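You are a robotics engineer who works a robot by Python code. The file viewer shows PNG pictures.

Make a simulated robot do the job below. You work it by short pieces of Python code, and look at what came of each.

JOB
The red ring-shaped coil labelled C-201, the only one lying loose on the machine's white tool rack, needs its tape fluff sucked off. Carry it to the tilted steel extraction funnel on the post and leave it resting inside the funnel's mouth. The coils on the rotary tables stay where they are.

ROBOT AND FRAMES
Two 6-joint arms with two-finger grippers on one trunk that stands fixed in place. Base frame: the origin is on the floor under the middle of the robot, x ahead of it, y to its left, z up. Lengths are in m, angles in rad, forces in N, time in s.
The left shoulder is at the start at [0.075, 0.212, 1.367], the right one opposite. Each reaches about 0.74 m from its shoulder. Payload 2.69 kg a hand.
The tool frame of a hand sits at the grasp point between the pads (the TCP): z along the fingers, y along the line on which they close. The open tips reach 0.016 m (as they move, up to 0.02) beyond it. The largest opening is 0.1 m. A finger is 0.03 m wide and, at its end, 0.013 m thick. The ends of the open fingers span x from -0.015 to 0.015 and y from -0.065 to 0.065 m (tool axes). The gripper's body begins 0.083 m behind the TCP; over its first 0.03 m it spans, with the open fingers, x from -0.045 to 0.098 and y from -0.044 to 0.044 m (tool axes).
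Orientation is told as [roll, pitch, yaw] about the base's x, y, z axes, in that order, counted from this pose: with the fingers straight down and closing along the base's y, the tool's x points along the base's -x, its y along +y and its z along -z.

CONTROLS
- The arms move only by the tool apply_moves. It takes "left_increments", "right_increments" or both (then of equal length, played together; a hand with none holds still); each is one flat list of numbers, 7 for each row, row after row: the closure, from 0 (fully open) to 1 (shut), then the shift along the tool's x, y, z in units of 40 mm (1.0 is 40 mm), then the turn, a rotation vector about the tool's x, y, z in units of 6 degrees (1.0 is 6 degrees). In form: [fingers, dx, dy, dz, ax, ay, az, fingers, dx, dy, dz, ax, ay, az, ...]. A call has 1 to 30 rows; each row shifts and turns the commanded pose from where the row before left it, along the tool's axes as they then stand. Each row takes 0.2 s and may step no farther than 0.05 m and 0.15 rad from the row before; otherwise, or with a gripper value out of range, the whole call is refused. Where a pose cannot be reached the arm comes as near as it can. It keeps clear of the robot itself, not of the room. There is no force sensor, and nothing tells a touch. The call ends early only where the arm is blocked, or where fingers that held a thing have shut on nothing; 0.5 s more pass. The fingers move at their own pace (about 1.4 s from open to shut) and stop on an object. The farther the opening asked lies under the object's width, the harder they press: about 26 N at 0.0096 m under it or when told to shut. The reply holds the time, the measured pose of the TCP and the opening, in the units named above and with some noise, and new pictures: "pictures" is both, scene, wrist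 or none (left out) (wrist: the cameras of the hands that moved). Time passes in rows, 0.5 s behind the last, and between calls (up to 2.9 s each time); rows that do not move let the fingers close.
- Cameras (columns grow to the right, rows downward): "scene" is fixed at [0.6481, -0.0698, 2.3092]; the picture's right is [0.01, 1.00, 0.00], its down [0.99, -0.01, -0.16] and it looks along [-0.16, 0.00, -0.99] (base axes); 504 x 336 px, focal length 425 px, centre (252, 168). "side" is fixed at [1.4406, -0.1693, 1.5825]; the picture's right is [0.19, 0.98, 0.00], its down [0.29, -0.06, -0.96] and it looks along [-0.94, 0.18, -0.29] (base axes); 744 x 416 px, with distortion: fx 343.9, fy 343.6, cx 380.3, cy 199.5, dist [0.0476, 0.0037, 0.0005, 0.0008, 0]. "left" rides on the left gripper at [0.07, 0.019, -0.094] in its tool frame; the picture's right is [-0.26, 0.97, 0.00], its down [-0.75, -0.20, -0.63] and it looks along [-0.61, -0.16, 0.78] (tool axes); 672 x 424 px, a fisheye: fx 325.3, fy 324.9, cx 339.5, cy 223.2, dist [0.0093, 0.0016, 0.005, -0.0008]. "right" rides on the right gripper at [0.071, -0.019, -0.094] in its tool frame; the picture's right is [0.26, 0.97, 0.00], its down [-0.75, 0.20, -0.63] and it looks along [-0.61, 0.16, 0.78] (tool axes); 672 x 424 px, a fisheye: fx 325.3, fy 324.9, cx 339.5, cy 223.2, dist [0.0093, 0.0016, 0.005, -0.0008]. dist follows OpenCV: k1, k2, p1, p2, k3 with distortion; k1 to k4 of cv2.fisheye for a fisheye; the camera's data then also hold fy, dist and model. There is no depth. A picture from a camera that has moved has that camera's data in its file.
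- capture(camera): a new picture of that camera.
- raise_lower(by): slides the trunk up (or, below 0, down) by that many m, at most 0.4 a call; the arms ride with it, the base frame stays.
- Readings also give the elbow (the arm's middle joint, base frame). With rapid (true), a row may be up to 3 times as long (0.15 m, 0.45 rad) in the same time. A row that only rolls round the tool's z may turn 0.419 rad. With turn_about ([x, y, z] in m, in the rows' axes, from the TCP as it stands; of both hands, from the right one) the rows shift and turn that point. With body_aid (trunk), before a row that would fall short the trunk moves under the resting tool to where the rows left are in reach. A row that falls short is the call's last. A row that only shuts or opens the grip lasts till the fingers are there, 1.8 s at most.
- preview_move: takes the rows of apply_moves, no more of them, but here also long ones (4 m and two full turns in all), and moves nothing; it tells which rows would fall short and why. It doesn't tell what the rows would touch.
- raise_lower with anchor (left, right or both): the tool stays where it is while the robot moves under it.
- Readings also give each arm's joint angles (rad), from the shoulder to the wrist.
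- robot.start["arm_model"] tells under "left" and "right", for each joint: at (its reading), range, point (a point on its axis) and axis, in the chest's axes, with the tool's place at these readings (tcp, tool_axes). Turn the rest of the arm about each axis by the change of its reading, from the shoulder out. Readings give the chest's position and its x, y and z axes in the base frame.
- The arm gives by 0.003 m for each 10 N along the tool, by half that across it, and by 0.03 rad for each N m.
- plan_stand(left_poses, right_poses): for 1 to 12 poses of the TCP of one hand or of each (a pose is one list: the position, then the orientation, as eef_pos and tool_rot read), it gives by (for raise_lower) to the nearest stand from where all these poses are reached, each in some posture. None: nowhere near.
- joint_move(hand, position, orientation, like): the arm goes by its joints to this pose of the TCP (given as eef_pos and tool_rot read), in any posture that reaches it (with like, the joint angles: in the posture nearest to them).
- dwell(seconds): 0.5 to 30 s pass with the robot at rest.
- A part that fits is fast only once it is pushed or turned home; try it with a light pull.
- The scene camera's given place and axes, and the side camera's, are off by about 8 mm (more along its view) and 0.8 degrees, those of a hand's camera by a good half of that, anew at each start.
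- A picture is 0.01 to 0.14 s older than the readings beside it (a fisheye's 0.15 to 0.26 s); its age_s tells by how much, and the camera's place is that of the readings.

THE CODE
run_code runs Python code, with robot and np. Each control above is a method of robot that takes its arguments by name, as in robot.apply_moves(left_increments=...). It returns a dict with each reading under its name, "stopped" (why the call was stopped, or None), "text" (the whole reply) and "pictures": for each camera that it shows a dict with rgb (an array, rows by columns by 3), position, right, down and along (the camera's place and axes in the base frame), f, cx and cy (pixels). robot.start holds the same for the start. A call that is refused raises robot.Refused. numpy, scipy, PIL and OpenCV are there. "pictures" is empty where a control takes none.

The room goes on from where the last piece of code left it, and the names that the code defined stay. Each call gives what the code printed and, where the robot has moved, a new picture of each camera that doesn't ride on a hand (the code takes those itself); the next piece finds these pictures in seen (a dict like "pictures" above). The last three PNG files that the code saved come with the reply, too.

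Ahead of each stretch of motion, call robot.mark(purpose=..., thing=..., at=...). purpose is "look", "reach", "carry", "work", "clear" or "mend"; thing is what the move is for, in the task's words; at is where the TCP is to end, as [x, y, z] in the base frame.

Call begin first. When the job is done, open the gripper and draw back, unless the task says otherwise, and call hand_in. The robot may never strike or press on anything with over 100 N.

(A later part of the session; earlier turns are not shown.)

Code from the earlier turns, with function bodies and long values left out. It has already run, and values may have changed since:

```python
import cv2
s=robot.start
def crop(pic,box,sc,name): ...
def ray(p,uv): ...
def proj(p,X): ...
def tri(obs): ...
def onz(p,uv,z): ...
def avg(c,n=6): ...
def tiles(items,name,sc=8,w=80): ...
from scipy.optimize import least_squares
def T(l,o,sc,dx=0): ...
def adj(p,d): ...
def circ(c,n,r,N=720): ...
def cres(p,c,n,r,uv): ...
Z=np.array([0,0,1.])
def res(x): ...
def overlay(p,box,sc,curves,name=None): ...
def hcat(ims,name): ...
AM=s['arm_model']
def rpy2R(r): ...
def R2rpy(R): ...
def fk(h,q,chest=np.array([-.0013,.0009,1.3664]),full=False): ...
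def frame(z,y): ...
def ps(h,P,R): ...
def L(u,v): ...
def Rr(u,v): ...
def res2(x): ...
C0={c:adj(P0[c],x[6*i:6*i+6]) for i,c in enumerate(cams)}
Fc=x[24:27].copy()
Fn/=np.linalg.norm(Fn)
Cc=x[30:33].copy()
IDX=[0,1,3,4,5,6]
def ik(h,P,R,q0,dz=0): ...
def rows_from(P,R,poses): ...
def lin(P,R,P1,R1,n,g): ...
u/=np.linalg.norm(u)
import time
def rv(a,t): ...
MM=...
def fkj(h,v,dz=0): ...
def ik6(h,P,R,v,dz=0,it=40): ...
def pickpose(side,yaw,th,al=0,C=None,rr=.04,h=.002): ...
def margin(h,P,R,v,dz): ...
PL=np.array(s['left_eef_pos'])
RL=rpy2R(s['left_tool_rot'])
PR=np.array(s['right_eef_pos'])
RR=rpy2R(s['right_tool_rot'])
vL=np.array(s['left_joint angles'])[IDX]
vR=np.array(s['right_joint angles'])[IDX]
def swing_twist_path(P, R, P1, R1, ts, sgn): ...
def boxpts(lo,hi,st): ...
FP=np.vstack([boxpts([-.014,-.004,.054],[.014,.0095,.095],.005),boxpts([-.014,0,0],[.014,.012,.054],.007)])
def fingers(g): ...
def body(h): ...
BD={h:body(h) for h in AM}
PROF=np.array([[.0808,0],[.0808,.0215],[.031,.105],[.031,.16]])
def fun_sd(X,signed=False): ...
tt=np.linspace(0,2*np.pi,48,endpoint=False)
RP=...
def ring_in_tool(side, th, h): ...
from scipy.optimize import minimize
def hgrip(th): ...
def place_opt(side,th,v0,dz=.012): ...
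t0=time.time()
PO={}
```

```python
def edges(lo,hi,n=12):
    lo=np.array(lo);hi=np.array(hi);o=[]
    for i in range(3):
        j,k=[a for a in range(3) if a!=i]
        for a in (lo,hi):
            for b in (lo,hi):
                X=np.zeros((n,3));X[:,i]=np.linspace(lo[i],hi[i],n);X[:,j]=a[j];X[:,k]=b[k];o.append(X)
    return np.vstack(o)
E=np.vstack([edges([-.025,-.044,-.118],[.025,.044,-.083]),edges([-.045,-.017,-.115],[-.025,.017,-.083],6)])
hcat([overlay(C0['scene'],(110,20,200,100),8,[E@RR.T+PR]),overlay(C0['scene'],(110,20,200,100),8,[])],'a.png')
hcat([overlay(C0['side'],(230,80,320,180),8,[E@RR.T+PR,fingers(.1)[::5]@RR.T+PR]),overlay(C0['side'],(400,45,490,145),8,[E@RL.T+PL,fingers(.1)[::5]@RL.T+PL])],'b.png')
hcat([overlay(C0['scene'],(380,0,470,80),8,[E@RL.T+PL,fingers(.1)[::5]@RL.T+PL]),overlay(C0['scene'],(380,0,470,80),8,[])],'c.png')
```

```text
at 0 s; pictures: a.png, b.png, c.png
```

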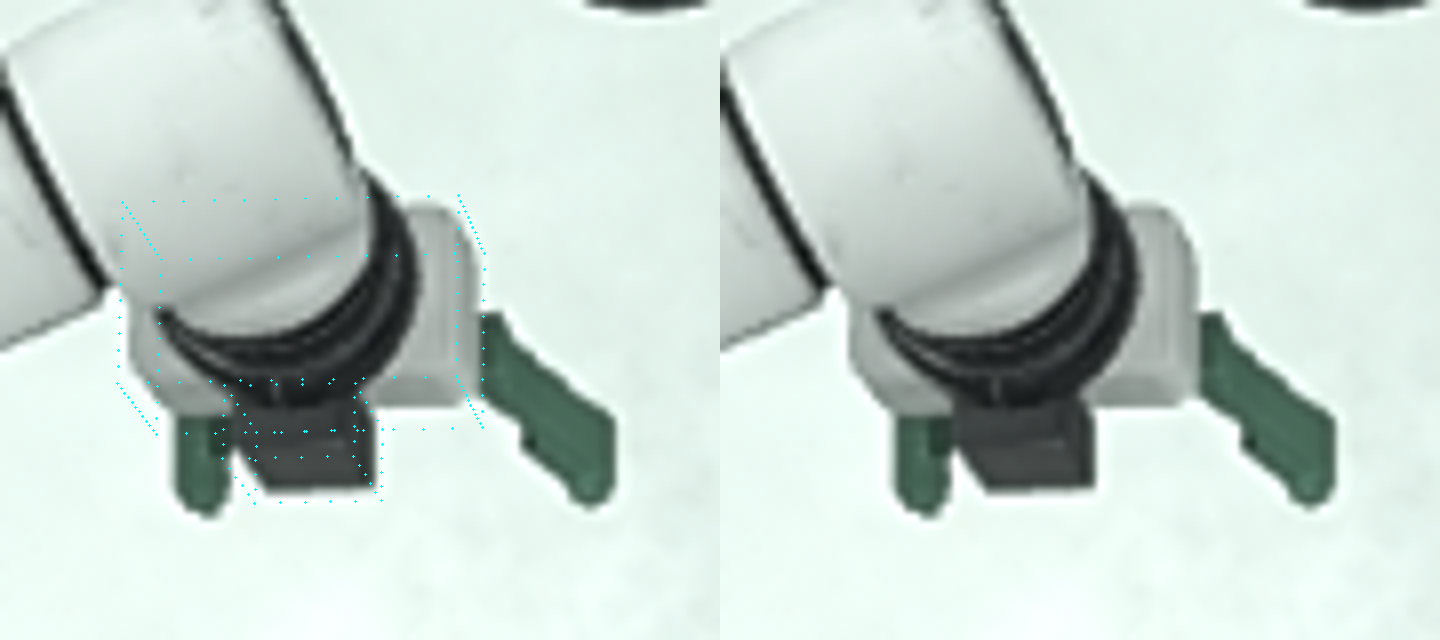

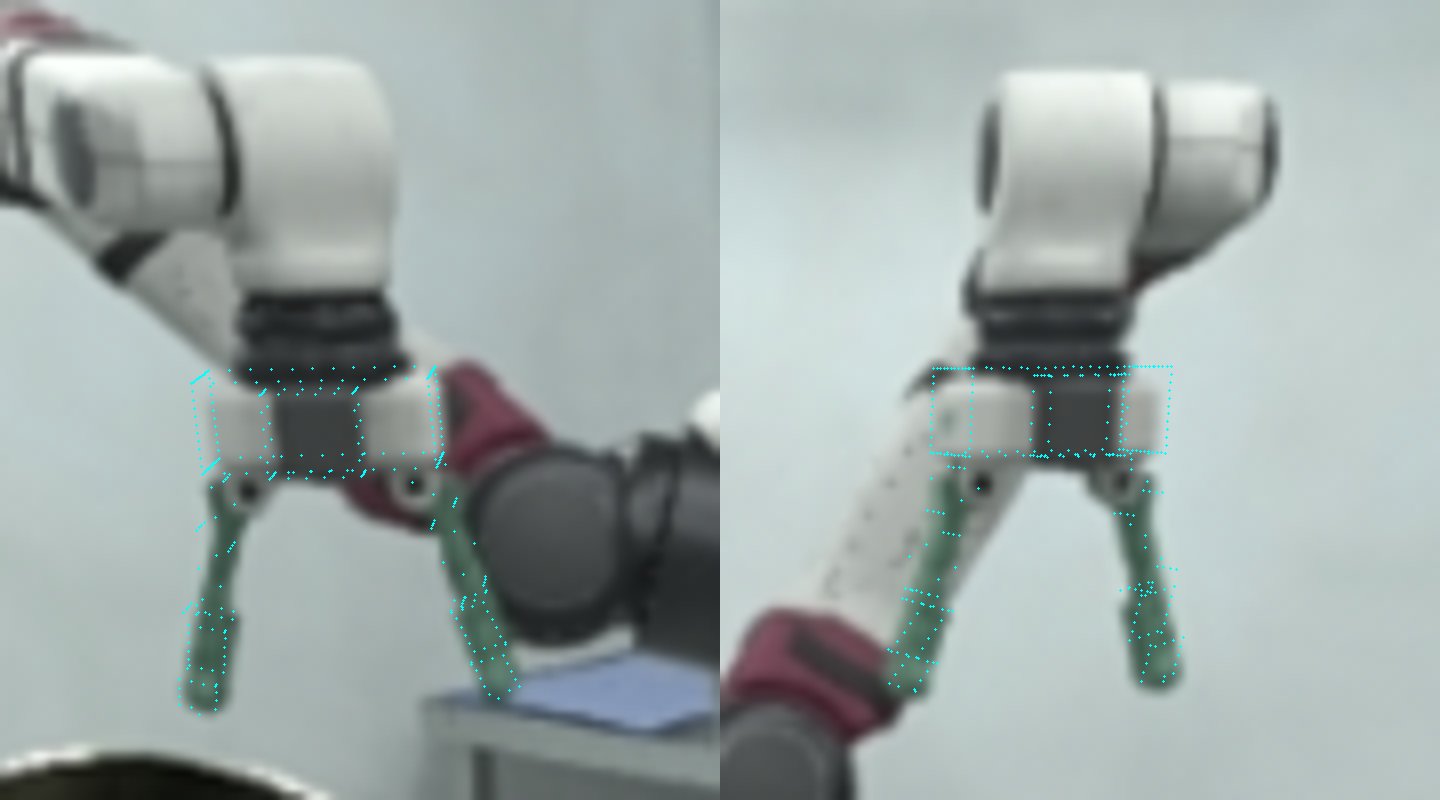

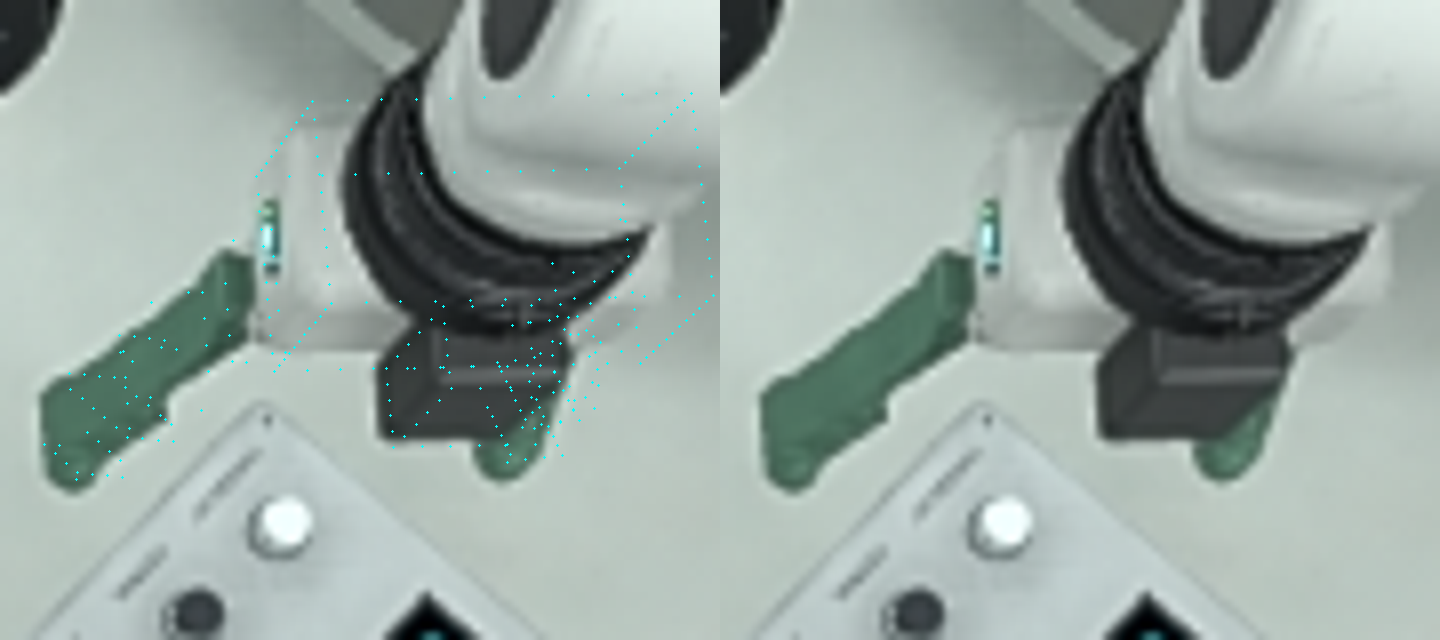

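```python
def sph(n):
    i=np.arange(n)+.5;z=1-2*i/n;p=np.pi*(1+5**.5)*i;r=np.sqrt(1-z*z);return np.stack([r*np.cos(p),r*np.sin(p),z],1)
FP=np.vstack([boxpts([-.0105,-.004,.054],[.0105,.009,.088],.004),boxpts([-.0105,0.001,0],[.0105,.012,.054],.007)]+[sph(30)*.0068+[x_,.0028,.0895] for x_ in (-.0085,0,.0085)])
def body(h):
    k=1 if h=='left' else -1
    return np.vstack([boxpts([-.024,-.044,-.118],[.024,.044,-.083],.008),boxpts([-.045,-.017,-.116],[-.024,.017,-.083],.007),boxpts([.024,-.012,-.125],[.098,.044,-.083],.012)*[1,k,1],boxpts([-.033,-.033,-.24],[.033,.033,-.118],.02),boxpts([-.014,-.046,-.083],[.014,.046,-.07],.01)])
BD={h:body(h) for h in AM}
def hgrip(th): return .011*np.cos(np.radians(th))-.011
def place_opt(side,th,v0,dz=.012,wa=4):
    c,Rr_=ring_in_tool(side,th,hgrip(th));ring=RP@Rr_.T+c;G=np.vstack([fingers(.04),BD['right']]);rg=MM['right']['rg'].copy();rg[:,0]+=.08;rg[:,1]-=.08;rg[2,0]=.5
    rg[:,0]=np.maximum(rg[:,0],v0-.7);rg[:,1]=np.minimum(rg[:,1],v0+.7)
    def cons(v):
        P,R,_,_=fkj('right',v/10,dz);a=fun_sd(ring@R.T+P,True).reshape(10,8,6).min((0,2));b=fun_sd(G@R.T+P,True)
        return np.r_[a-.002,[k.min()-.005 for k in np.array_split(b,12)]]*100
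    def ob(v):
        P,R,_,_=fkj('right',v/10,dz);cc=P+R@c;return 100*np.linalg.norm(cc-(Fc-Fn*.06))+wa*(1-(R@Rr_[:,2])@Fn)
    so=minimize(ob,v0*10,constraints=dict(type='ineq',fun=cons),bounds=rg*10,method='SLSQP',options=dict(maxiter=80,eps=1e-4));v=so.x/10
    P,R,_,_=fkj('right',v,dz);cc=P+R@c
    return v,P,R,cc,R@Rr_[:,2],cons(so.x)
t0=time.time();PO={}
for side in [1,-1]:
  for th in [0,20,35,50]:
    for j7 in [-1.6,-.4,.8]:
        c,Rr_=ring_in_tool(side,th,hgrip(th))
        P,R,_,_=fkj('right',[1.3,.75,.8,-2.55,1.85,j7],.012);v0,e=ik6('right',Fc-Fn*.025-R@c,R,[1.3,.75,.8,-2.55,1.85,j7],.012)
        v,P,R,cc,n,cn=place_opt(side,th,v0);PO[side,th,j7]=v
        print(side,th,j7,np.round(v,2),'z',np.round(R[:,2],2),'x',np.round(R[:,0],2),'depth %.3f'%((Fc-cc)@Fn),'cz %.3f'%cc[2],np.round(n,2),'ang %.0f'%np.degrees(np.arccos(n@Fn)),np.round([cn[:8].min(),cn[8:].min()],2))
print(time.time()-t0,Fc-Fn*.055)
```

```text
1 0 -1.6 [ 1.59  0.33  1.57 -2.66  1.93 -0.71] z [ 0.85  0.29 -0.45] x [-0.06  0.88  0.47] depth -0.300 cz 1.573 [-0.85 -0.29  0.45] ang 90 [26.61 27.05]
1 0 -0.4 [ 1.33  0.8   0.6  -2.26  1.93  0.59] z [ 0.21  0.36 -0.91] x [ 0.77 -0.63 -0.08] depth 0.046 cz 1.295 [-0.21 -0.36  0.91] ang 54 [0.   0.09]
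1 0 0.8 [ 1.47  0.69  0.5  -2.78  1.91  1.38] z [ 0.15 -0.04 -0.99] x [-0.05 -1.    0.03] depth 0.047 cz 1.294 [-0.15  0.04  0.99] ang 35 [-0.    0.34]
1 20 -1.6 [ 1.14  0.86  0.97 -1.96  1.93 -0.6 ] z [ 0.29  0.45 -0.84] x [0.67 0.53 0.51] depth 0.014 cz 1.319 [-0.04 -0.24  0.97] ang 42 [1.1  0.36]
1 20 -0.4 [ 1.18  0.8   1.02 -2.28  1.93  0.57] z [ 0.36  0.2  -0.91] x [ 0.83 -0.52  0.21] depth 0.044 cz 1.298 [-0.05 -0.37  0.93] ang 49 [0. 0.]
1 20 0.8 [ 1.15  0.78  1.15 -2.39  1.93  0.8 ] z [ 0.41  0.08 -0.91] x [ 0.69 -0.67  0.26] depth 0.046 cz 1.295 [-0.15 -0.31  0.94] ang 49 [ 0. -0.]
1 35 -1.6 [ 1.45  0.61  0.7  -2.73  1.93 -0.58] z [ 0.28 -0.02 -0.96] x [0.84 0.49 0.24] depth -0.019 cz 1.334 [0.25 0.3  0.92] ang 7 [0.   0.94]
1 35 -0.4 [ 1.09  0.77  1.26 -2.33  1.93  0.28] z [ 0.43  0.12 -0.89] x [ 0.9  -0.14  0.42] depth 0.040 cz 1.297 [ 0.16 -0.18  0.97] ang 33 [ 0. -0.]
1 35 0.8 [ 1.15  0.77  1.13 -2.39  1.93  0.75] z [ 0.4   0.09 -0.91] x [ 0.72 -0.64  0.26] depth 0.046 cz 1.295 [ 0.08 -0.44  0.89] ang 49 [ 0. -0.]
1 50 -1.6 [ 1.11  0.86  1.02 -1.99  1.9  -0.6 ] z [ 0.31  0.42 -0.85] x [0.67 0.55 0.51] depth 0.021 cz 1.313 [0.31 0.15 0.94] ang 12 [ 0.43 -2.4 ]
1 50 -0.4 [ 1.85  0.04  0.56 -2.78  1.93 -0.84] z [ 0.33  0.09 -0.94] x [0.18 0.97 0.15] depth -0.199 cz 1.417 [-0.08  0.69  0.72] ang 32 [26.39 28.62]
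1 50 0.8 [ 1.1   0.77  1.26 -2.35  1.93  0.3 ] z [ 0.44  0.1  -0.89] x [ 0.89 -0.17  0.42] depth 0.039 cz 1.300 [ 0.4  -0.2   0.89] ang 32 [-0.  0.]
-1 0 -1.6 [ 1.46  0.7   0.51 -2.78  1.91 -1.62] z [ 0.15 -0.04 -0.99] x [ 0.2   0.98 -0.01] depth 0.047 cz 1.294 [-0.15  0.04  0.99] ang 35 [-0.    0.02]
-1 0 -0.4 [ 1.46  0.73  0.5  -2.74  1.93 -1.07] z [ 0.15 -0.01 -0.99] x [0.68 0.73 0.1 ] depth 0.034 cz 1.301 [-0.15  0.01  0.99] ang 36 [-0.  0.]
-1 0 0.8 [ 1.27  0.88  0.88 -2.26  1.92  1.51] z [ 0.38  0.22 -0.9 ] x [ 0.06 -0.98 -0.21] depth -0.035 cz 1.365 [-0.38 -0.22  0.9 ] ang 55 [-0.29  0.4 ]
-1 20 -1.6 [ 1.45  0.7   0.54 -2.78  1.92 -1.58] z [ 0.16 -0.05 -0.99] x [ 0.23  0.97 -0.01] depth 0.048 cz 1.294 [-0.07  0.38  0.92] ang 24 [-0.  0.]
-1 20 -0.4 [ 1.2   0.8   1.03 -2.55  1.93 -1.09] z [ 0.38 -0.05 -0.92] x [0.5  0.85 0.16] depth 0.047 cz 1.295 [-0.18  0.34  0.92] ang 31 [-0. -0.]
-1 20 0.8 [ 1.11  0.79  1.33 -2.62  1.93  0.29] z [ 0.52 -0.18 -0.84] x [ 0.81 -0.22  0.55] depth 0.000 cz 1.320 [-0.21  0.09  0.97] ang 36 [-0. -0.]
-1 35 -1.6 [ 1.34  0.76  0.72 -2.61  1.92 -1.43] z [ 0.25  0.02 -0.97] x [0.3  0.95 0.1 ] depth 0.047 cz 1.295 [-0.04  0.52  0.85] ang 24 [-0.  0.]
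-1 35 -0.4 [ 1.19  0.79  1.06 -2.57  1.93 -1.09] z [ 0.39 -0.08 -0.92] x [0.5  0.86 0.14] depth 0.047 cz 1.295 [-0.03  0.55  0.83] ang 25 [-0.  0.]
-1 35 0.8 [ 1.07  0.79  1.44 -2.67  1.93  0.28] z [ 0.57 -0.23 -0.79] x [ 0.78 -0.16  0.61] depth 0.001 cz 1.320 [-0.02  0.1   0.99] ang 26 [-0. -0.]
-1 50 -1.6 [ 1.29  0.79  0.73 -2.48  1.88 -1.42] z [ 0.29  0.11 -0.95] x [0.27 0.94 0.19] depth 0.047 cz 1.296 [0.02 0.65 0.76] ang 26 [-0.  0.]
-1 50 -0.4 [ 1.18  0.79  1.09 -2.58  1.93 -1.08] z [ 0.4  -0.09 -0.91] x [0.5  0.85 0.14] depth 0.047 cz 1.296 [0.13 0.71 0.69] ang 26 [-0.  0.]
-1 50 0.8 [ 1.01  0.78  1.64 -2.78  1.93  0.27] z [ 0.65 -0.34 -0.68] x [ 0.7  -0.07  0.71] depth -0.004 cz 1.331 [0.11 0.16 0.98] ang 18 [ 0.74 -0.  ]
7.642566442489624 [ 0.565  -0.3278  1.2887]
at 0 s; pictures: none, as the robot has not moved
```

```python
from scipy.spatial import cKDTree
thL,thR=52,30
Pp,Rp=pickpose(-1,-7,thL,rr=.041,h=hgrip(thL));vpick,e=ik6('left',Pp,Rp,[1.2,.55,.6,-2.5,1,-.2],-.29);print(vpick,e)
vplace=(PO[-1,35,-.4]+PO[-1,35,-1.6])/2
PLr,RLr=pickpose(-1,0,thL,C=Z*.014,rr=.041,h=hgrip(thL))
GL=np.vstack([fingers(.024),BD['left']])@RLr.T+PLr;tr=cKDTree(GL)
for be in [120,140,160,180,200,220]:
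    Pr,Rr2=pickpose(-1,be,thR,C=Z*.014,rr=.041,h=hgrip(thR))
    print(be,'fingers',[round(tr.query(fingers(g)@Rr2.T+Pr)[0].min(),4) for g in (.024,.04,.05)],'body',tr.query(BD['right']@Rr2.T+Pr)[0].min().round(4))
def hand_opt(be):
    Pr,Rr2=pickpose(-1,be,thR,C=Z*.014,rr=.041,h=hgrip(thR));dP=RLr.T@(Pr-PLr);dR=RLr.T@Rr2
    W=np.array([2,2,1.2,.7,.8,.4])
    def f(x):
        a,b=x[:6],x[6:];P1,R1,_,J1=fkj('left',a);P2,R2,_,J2=fkj('right',b)
        return np.r_[300*(P1+R1@dP-P2),60*cv2.Rodrigues(R1@dR@R2.T)[0].ravel(),W*(a-vpick),W*(b-vplace)*.8,W*(b-vR)*.3]
    lo=np.r_[MM['left']['rg'][:,0],MM['right']['rg'][:,0]]+.25;hi=np.r_[MM['left']['rg'][:,1],MM['right']['rg'][:,1]]-.25
    so=least_squares(f,np.clip(np.r_[1,.5,1.2,-2.2,1,-1.5,1,.5,1.2,-2.3,1.4,-1.1],lo,hi),bounds=(lo,hi));return so.x,so.cost
for be in [160,180,200]:
    x_,c_=hand_opt(be);P1,R1,Ja,J1=fkj('left',x_[:6]);P2,R2,Jb,J2=fkj('right',x_[6:])
    print(be,round(c_,2),np.round(x_,2));print('  L',P1,R1[:,2],R1[:,0],np.linalg.svd(Ja)[1][-1],np.linalg.det(Ja),'\n  R',P2,R2[:,2],R2[:,0],np.linalg.svd(Jb)[1][-1],np.linalg.det(Jb),'\n  ring n',R1@RLr.T@Z,'elbows',J1[2],J2[2],'wrists',J1[4],J2[4])
print(np.linalg.det(fkj('right',vR)[2]),np.linalg.det(fkj('right',vplace)[2]),np.linalg.det(fkj('left',vpick)[2]))
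```

```text
[ 1.1768  0.5245  0.5912 -2.514   0.9432 -0.2912] 1.8667707170996494e-05
120 fingers [np.float64(0.0125), np.float64(0.008), np.float64(0.0046)] body 0.0168
140 fingers [np.float64(0.0175), np.float64(0.0133), np.float64(0.0098)] body 0.0231
160 fingers [np.float64(0.0209), np.float64(0.0161), np.float64(0.0137)] body 0.0263
180 fingers [np.float64(0.02), np.float64(0.016), np.float64(0.0126)] body 0.0261
200 fingers [np.float64(0.0185), np.float64(0.014), np.float64(0.0101)] body 0.0125
220 fingers [np.float64(0.0135), np.float64(0.008), np.float64(0.0059)] body 0.0024
160 1.76 [ 1.35  0.06  0.83 -2.18  1.33 -1.49  1.26  0.55  1.12 -2.26  1.46 -1.  ]
  L [ 0.5994 -0.1157  1.3465] [ 0.3096 -0.7899 -0.5293] [-0.5275 -0.6058  0.5956] 0.05967149120324278 -0.00018221105987460315 
  R [ 0.6595 -0.1372  1.396 ] [ 0.6983  0.4438 -0.5617] [-0.0031  0.7865  0.6176] 0.08020693976219528 0.00020967385538412606 
  ring n [-0.6062  0.0089  0.7952] elbows [0.3659 0.1542 1.3277] [ 0.36   -0.2938  1.3432] wrists [0.5359 0.0462 1.4551] [ 0.5163 -0.2282  1.5112]
180 1.79 [ 1.35  0.06  0.83 -2.18  1.36 -1.65  1.26  0.55  1.13 -2.22  1.47 -1.25]
  L [ 0.5973 -0.1136  1.3417] [ 0.2977 -0.7809 -0.5492] [-0.6455 -0.5885  0.4868] 0.0597928429352467 -0.00018321778092745354 
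  R [ 0.6531 -0.1308  1.3994] [ 0.6807  0.4741 -0.5585] [-0.205   0.8551  0.4761] 0.0805373281794391 0.000210641830949548 
  ring n [-0.692   0.017   0.7217] elbows [0.3659 0.1546 1.3275] [ 0.3601 -0.2937  1.3435] wrists [0.5363 0.0464 1.4544] [ 0.5135 -0.228   1.5139]
200 1.84 [ 1.35  0.06  0.83 -2.22  1.36 -1.8   1.26  0.54  1.14 -2.22  1.49 -1.51]
  L [ 0.5996 -0.1131  1.3353] [ 0.3091 -0.7589 -0.5732] [-0.738  -0.5715  0.3587] 0.059470011751122154 -0.0001815314073998466 
  R [ 0.6481 -0.1246  1.3989] [ 0.6649  0.4851 -0.5679] [-0.3921  0.8739  0.2874] 0.08125756896689948 0.00021176037277002822 
  ring n [-0.7719  0.0169  0.6355] elbows [0.3657 0.1529 1.328 ] [ 0.3608 -0.2914  1.3434] wrists [0.5362 0.0424 1.4529] [ 0.5118 -0.2241  1.5153]
-5.779648893123615e-05 0.00017546488899305515 -0.00011091942341451555
at 0 s; pictures: none, as the robot has not moved
```

```python
DZ=-.29
uu=np.array([np.cos(np.radians(-7)),np.sin(np.radians(-7)),0])
Ppre=Pp-uu*.035+Z*.10
v1,e=ik6('left',Ppre-Z*DZ,Rp,vpick);print(v1,e,fkj('left',v1,DZ)[3],fkj('left',vpick,DZ)[3])
def q7(v): q=np.zeros(7);q[IDX]=v;return list(map(float,q))
fl=lambda a:list(map(float,a))
robot.mark(purpose='reach',thing='red coil C-201',at=fl(Pp))
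r=robot.joint_move(hand='left',position=fl(Ppre-Z*DZ),orientation=fl(R2rpy(Rp)),like=q7(v1));print(r['text'])
```

```text
[ 1.227   0.6304  0.9012 -2.5198  1.2855 -0.1379] 3.253651828761154e-07 [[0.0686 0.1489 1.0765]
 [0.0865 0.2095 1.0886]
 [0.3519 0.3181 1.0533]
 [0.4269 0.334  1.0768]
 [0.5555 0.2826 1.1751]
 [0.5985 0.2774 1.1412]] [[0.0686 0.1489 1.0765]
 [0.0862 0.2098 1.0877]
 [0.3556 0.2953 1.0281]
 [0.4331 0.3151 1.0222]
 [0.5903 0.2784 1.0751]
 [0.6333 0.2731 1.0412]]
time_s: 3.8
left_eef_pos: [0.7148, 0.2629, 1.3373]
left_tool_rot: [-0.004, 0.909, 3.02]
left_grip_width: 0.1
left_joint angles: [1.222, 0.632, 0.0, 0.918, -2.522, 1.293, -0.129]
left_elbow: [0.356, 0.3191, 1.342]
right_eef_pos: [0.2708, -0.2884, 1.35]
right_tool_rot: [-0.001, -0.001, -0.001]
right_grip_width: 0.1
right_joint angles: [0.232, 2.335, 0.0, 2.073, -0.782, 1.435, -2.716]
right_elbow: [0.0697, -0.4188, 1.5681]
trunk travel left (down, up): [-0.924, 0.016]
chest position: [-0.0013, 0.0009, 1.3661]
chest axes: [[1.0, 0.0, -0.0001], [0.0, 1.0, 0.0], [0.0001, 0.0, 1.0]]
at 4 s; pictures: scene, side
```

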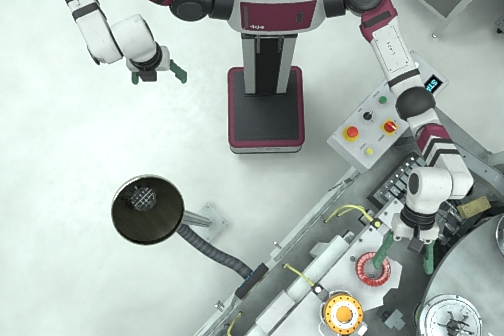

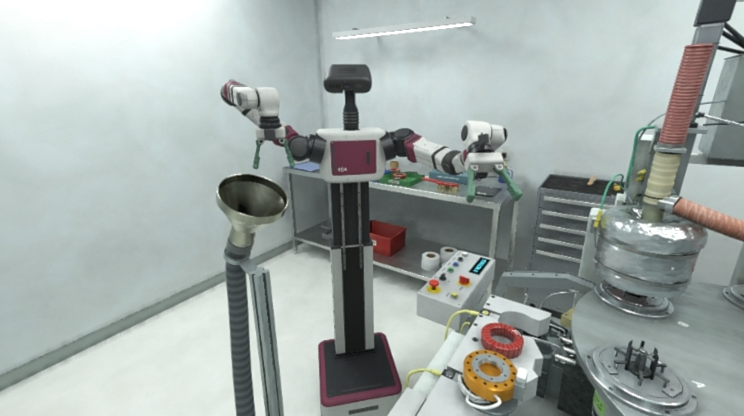

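```python
def st(r,h): return np.array(r[h+'_eef_pos']),rpy2R(r[h+'_tool_rot']),np.array(r[h+'_joint angles'])[IDX]
r1=r;P1={c:avg(c,4) for c in ['left','scene','side']}
crop(P1['left'],(0,0,672,424),2,'a.png')
robot.mark(purpose='reach',thing='red coil C-201',at=fl(Pp))
r=robot.raise_lower(by=DZ);print(r['text']);r2=r
P2={c:avg(c,4) for c in ['left','scene','side','right']}
crop(P2['left'],(0,0,672,424),2,'b.png')
cvs=[circ(Cc,Z,.0524,60),circ(Cc,Z,.0318,60),circ(Cc-Z*.0275,Z,.0524,60)]
overlay(P2['left'],(0,0,672,424),2,cvs,'c.png')
```

```text
time_s: 7.9
left_eef_pos: [0.7158, 0.2625, 1.0486]
left_tool_rot: [-0.004, 0.909, 3.018]
left_grip_width: 0.1
left_joint angles: [1.22, 0.634, 0.0, 0.922, -2.522, 1.293, -0.129]
left_elbow: [0.3522, 0.3174, 1.0523]
right_eef_pos: [0.2714, -0.288, 1.0625]
right_tool_rot: [-0.001, -0.001, -0.001]
right_grip_width: 0.1
right_joint angles: [0.236, 2.332, 0.0, 2.072, -0.784, 1.44, -2.716]
right_elbow: [0.071, -0.4179, 1.2802]
trunk travel left (down, up): [-0.634, 0.306]
chest position: [-0.0011, 0.0002, 1.0758]
chest axes: [[1.0, 0.0, 0.0001], [0.0, 1.0, 0.0], [-0.0001, 0.0, 1.0]]
at 8 s; pictures: scene, side, a.png, b.png, c.png
```

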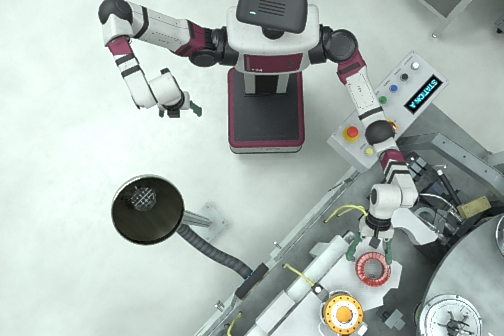

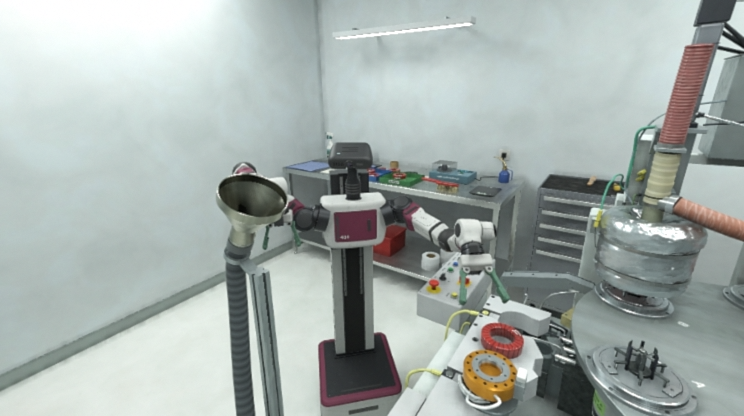

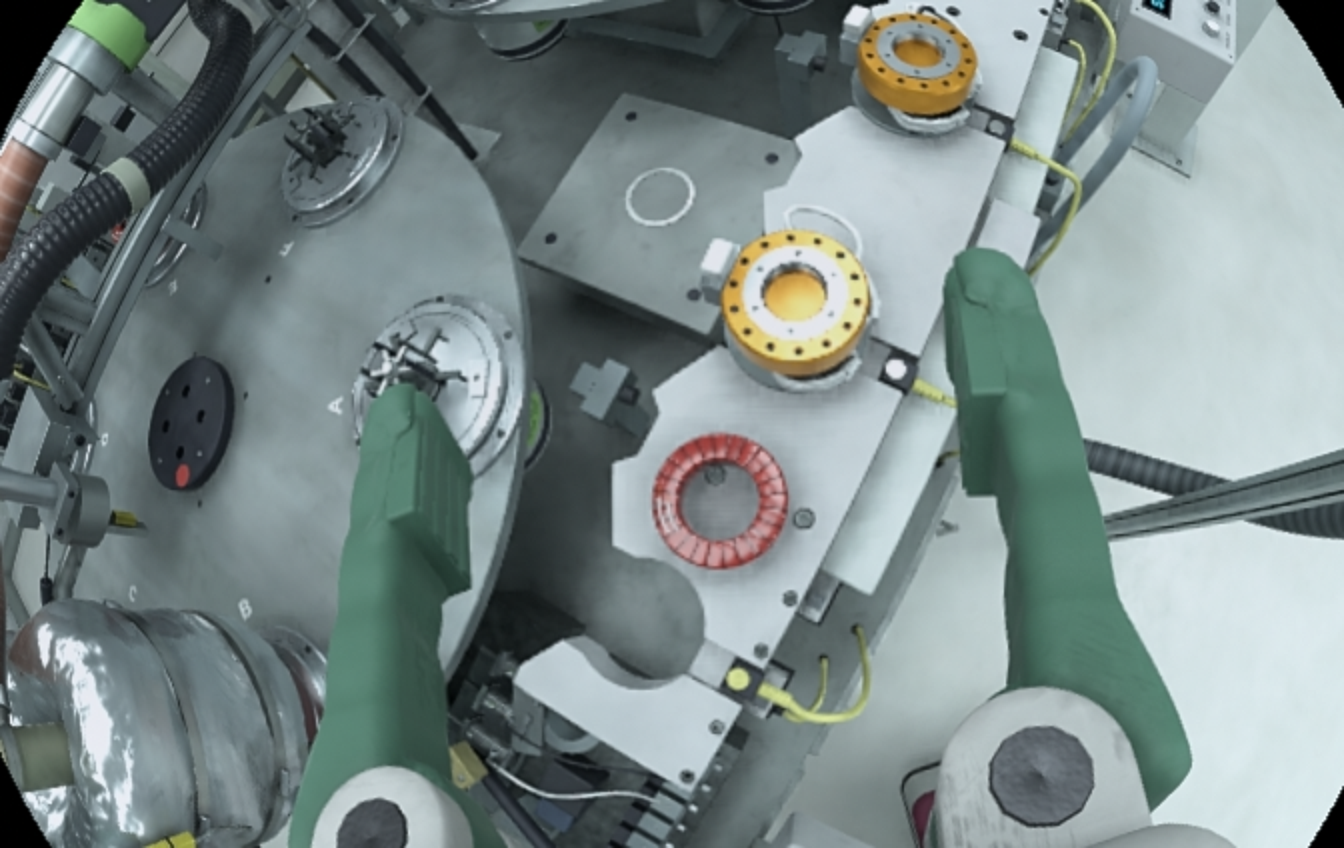

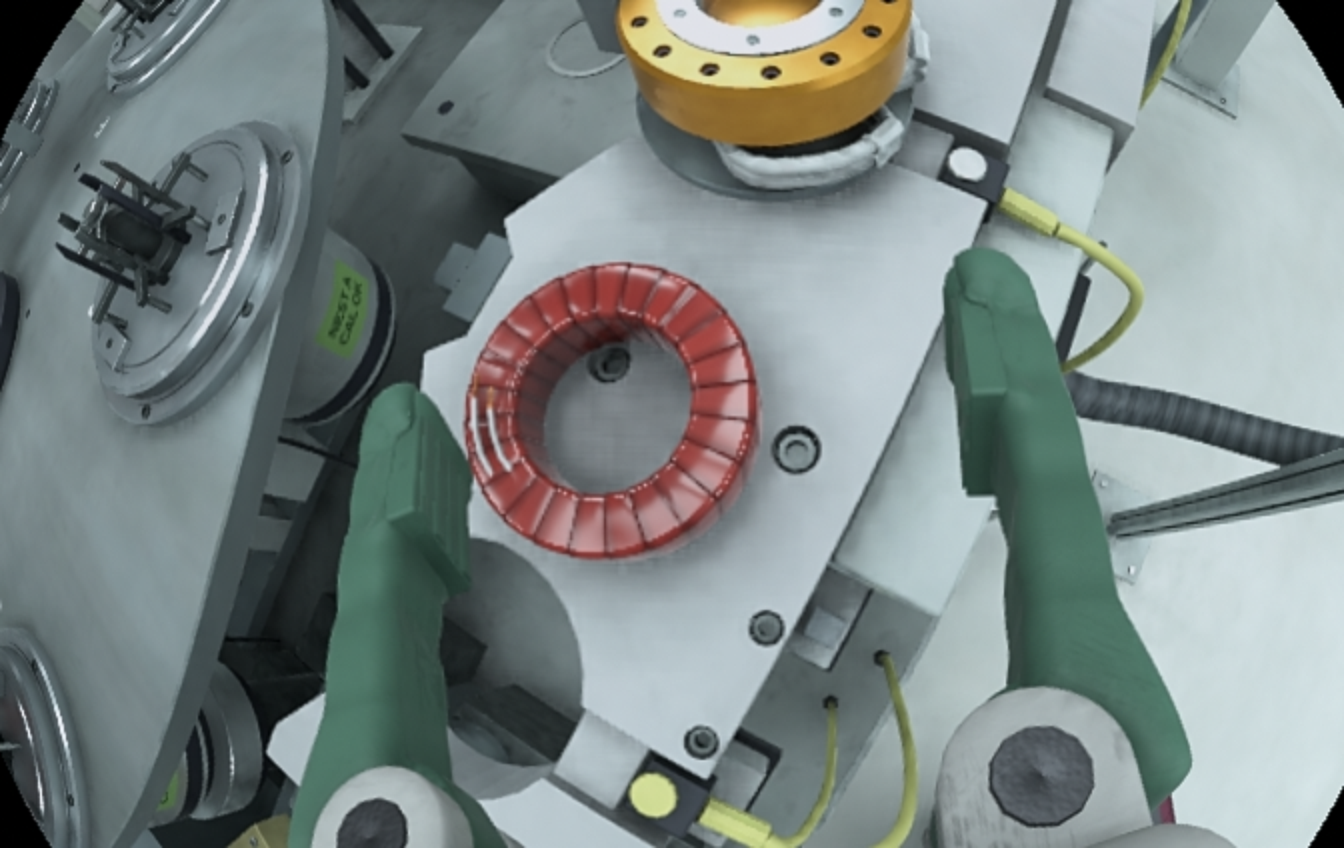

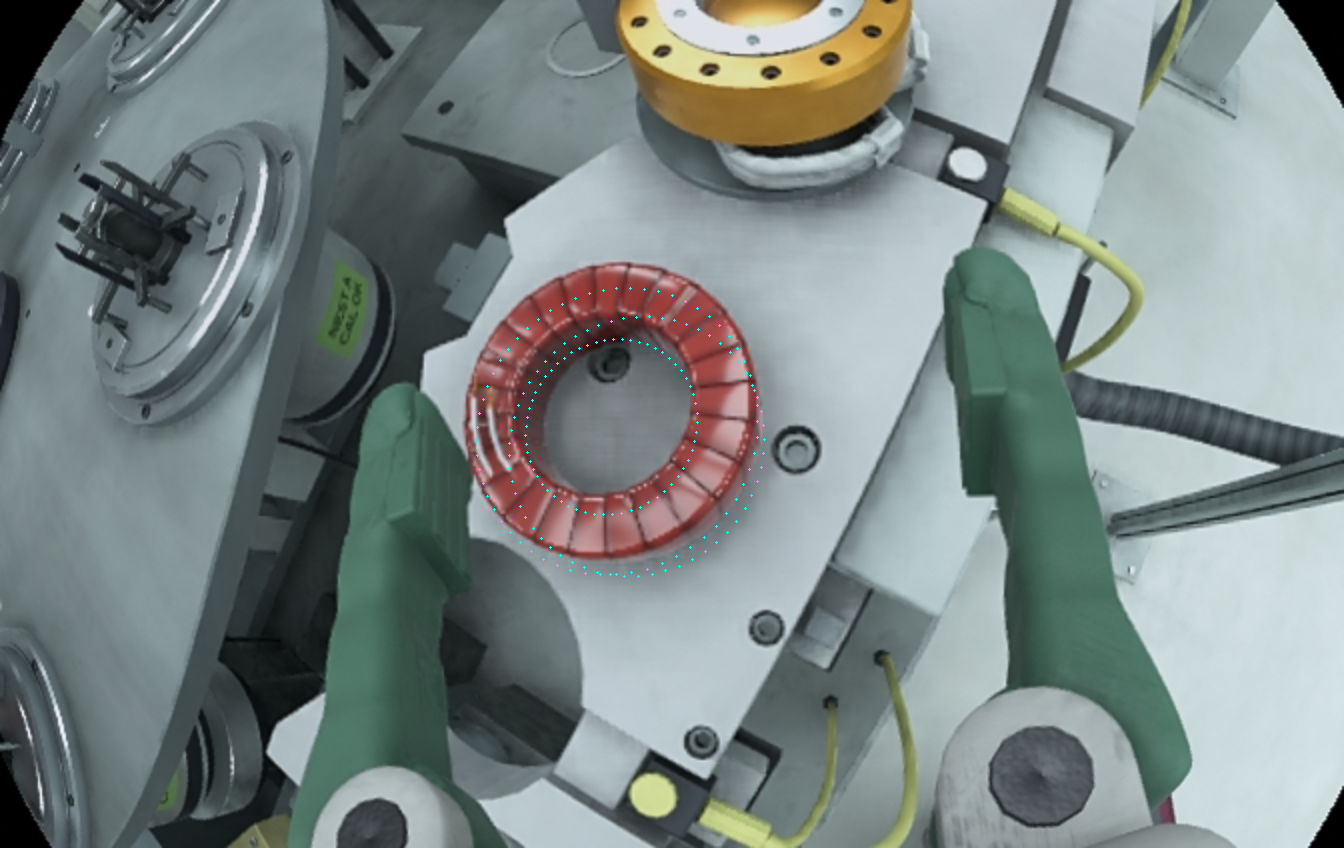

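```python
hcat([overlay(P2['left'],(140,180,260,424),5,[]),overlay(P2['left'],(460,115,580,424),5,[])],'a.png')
hcat([overlay(P2['right'],(110,110,230,400),5,[]),overlay(P2['right'],(420,175,540,424),5,[])],'b.png')
hcat([overlay(P2['left'],(220,120,420,300),5,[]),overlay(P1['left'],(315,205,415,305),8,[])],'c.png')
```

```text
at 8 s; pictures: a.png, b.png, c.png
```

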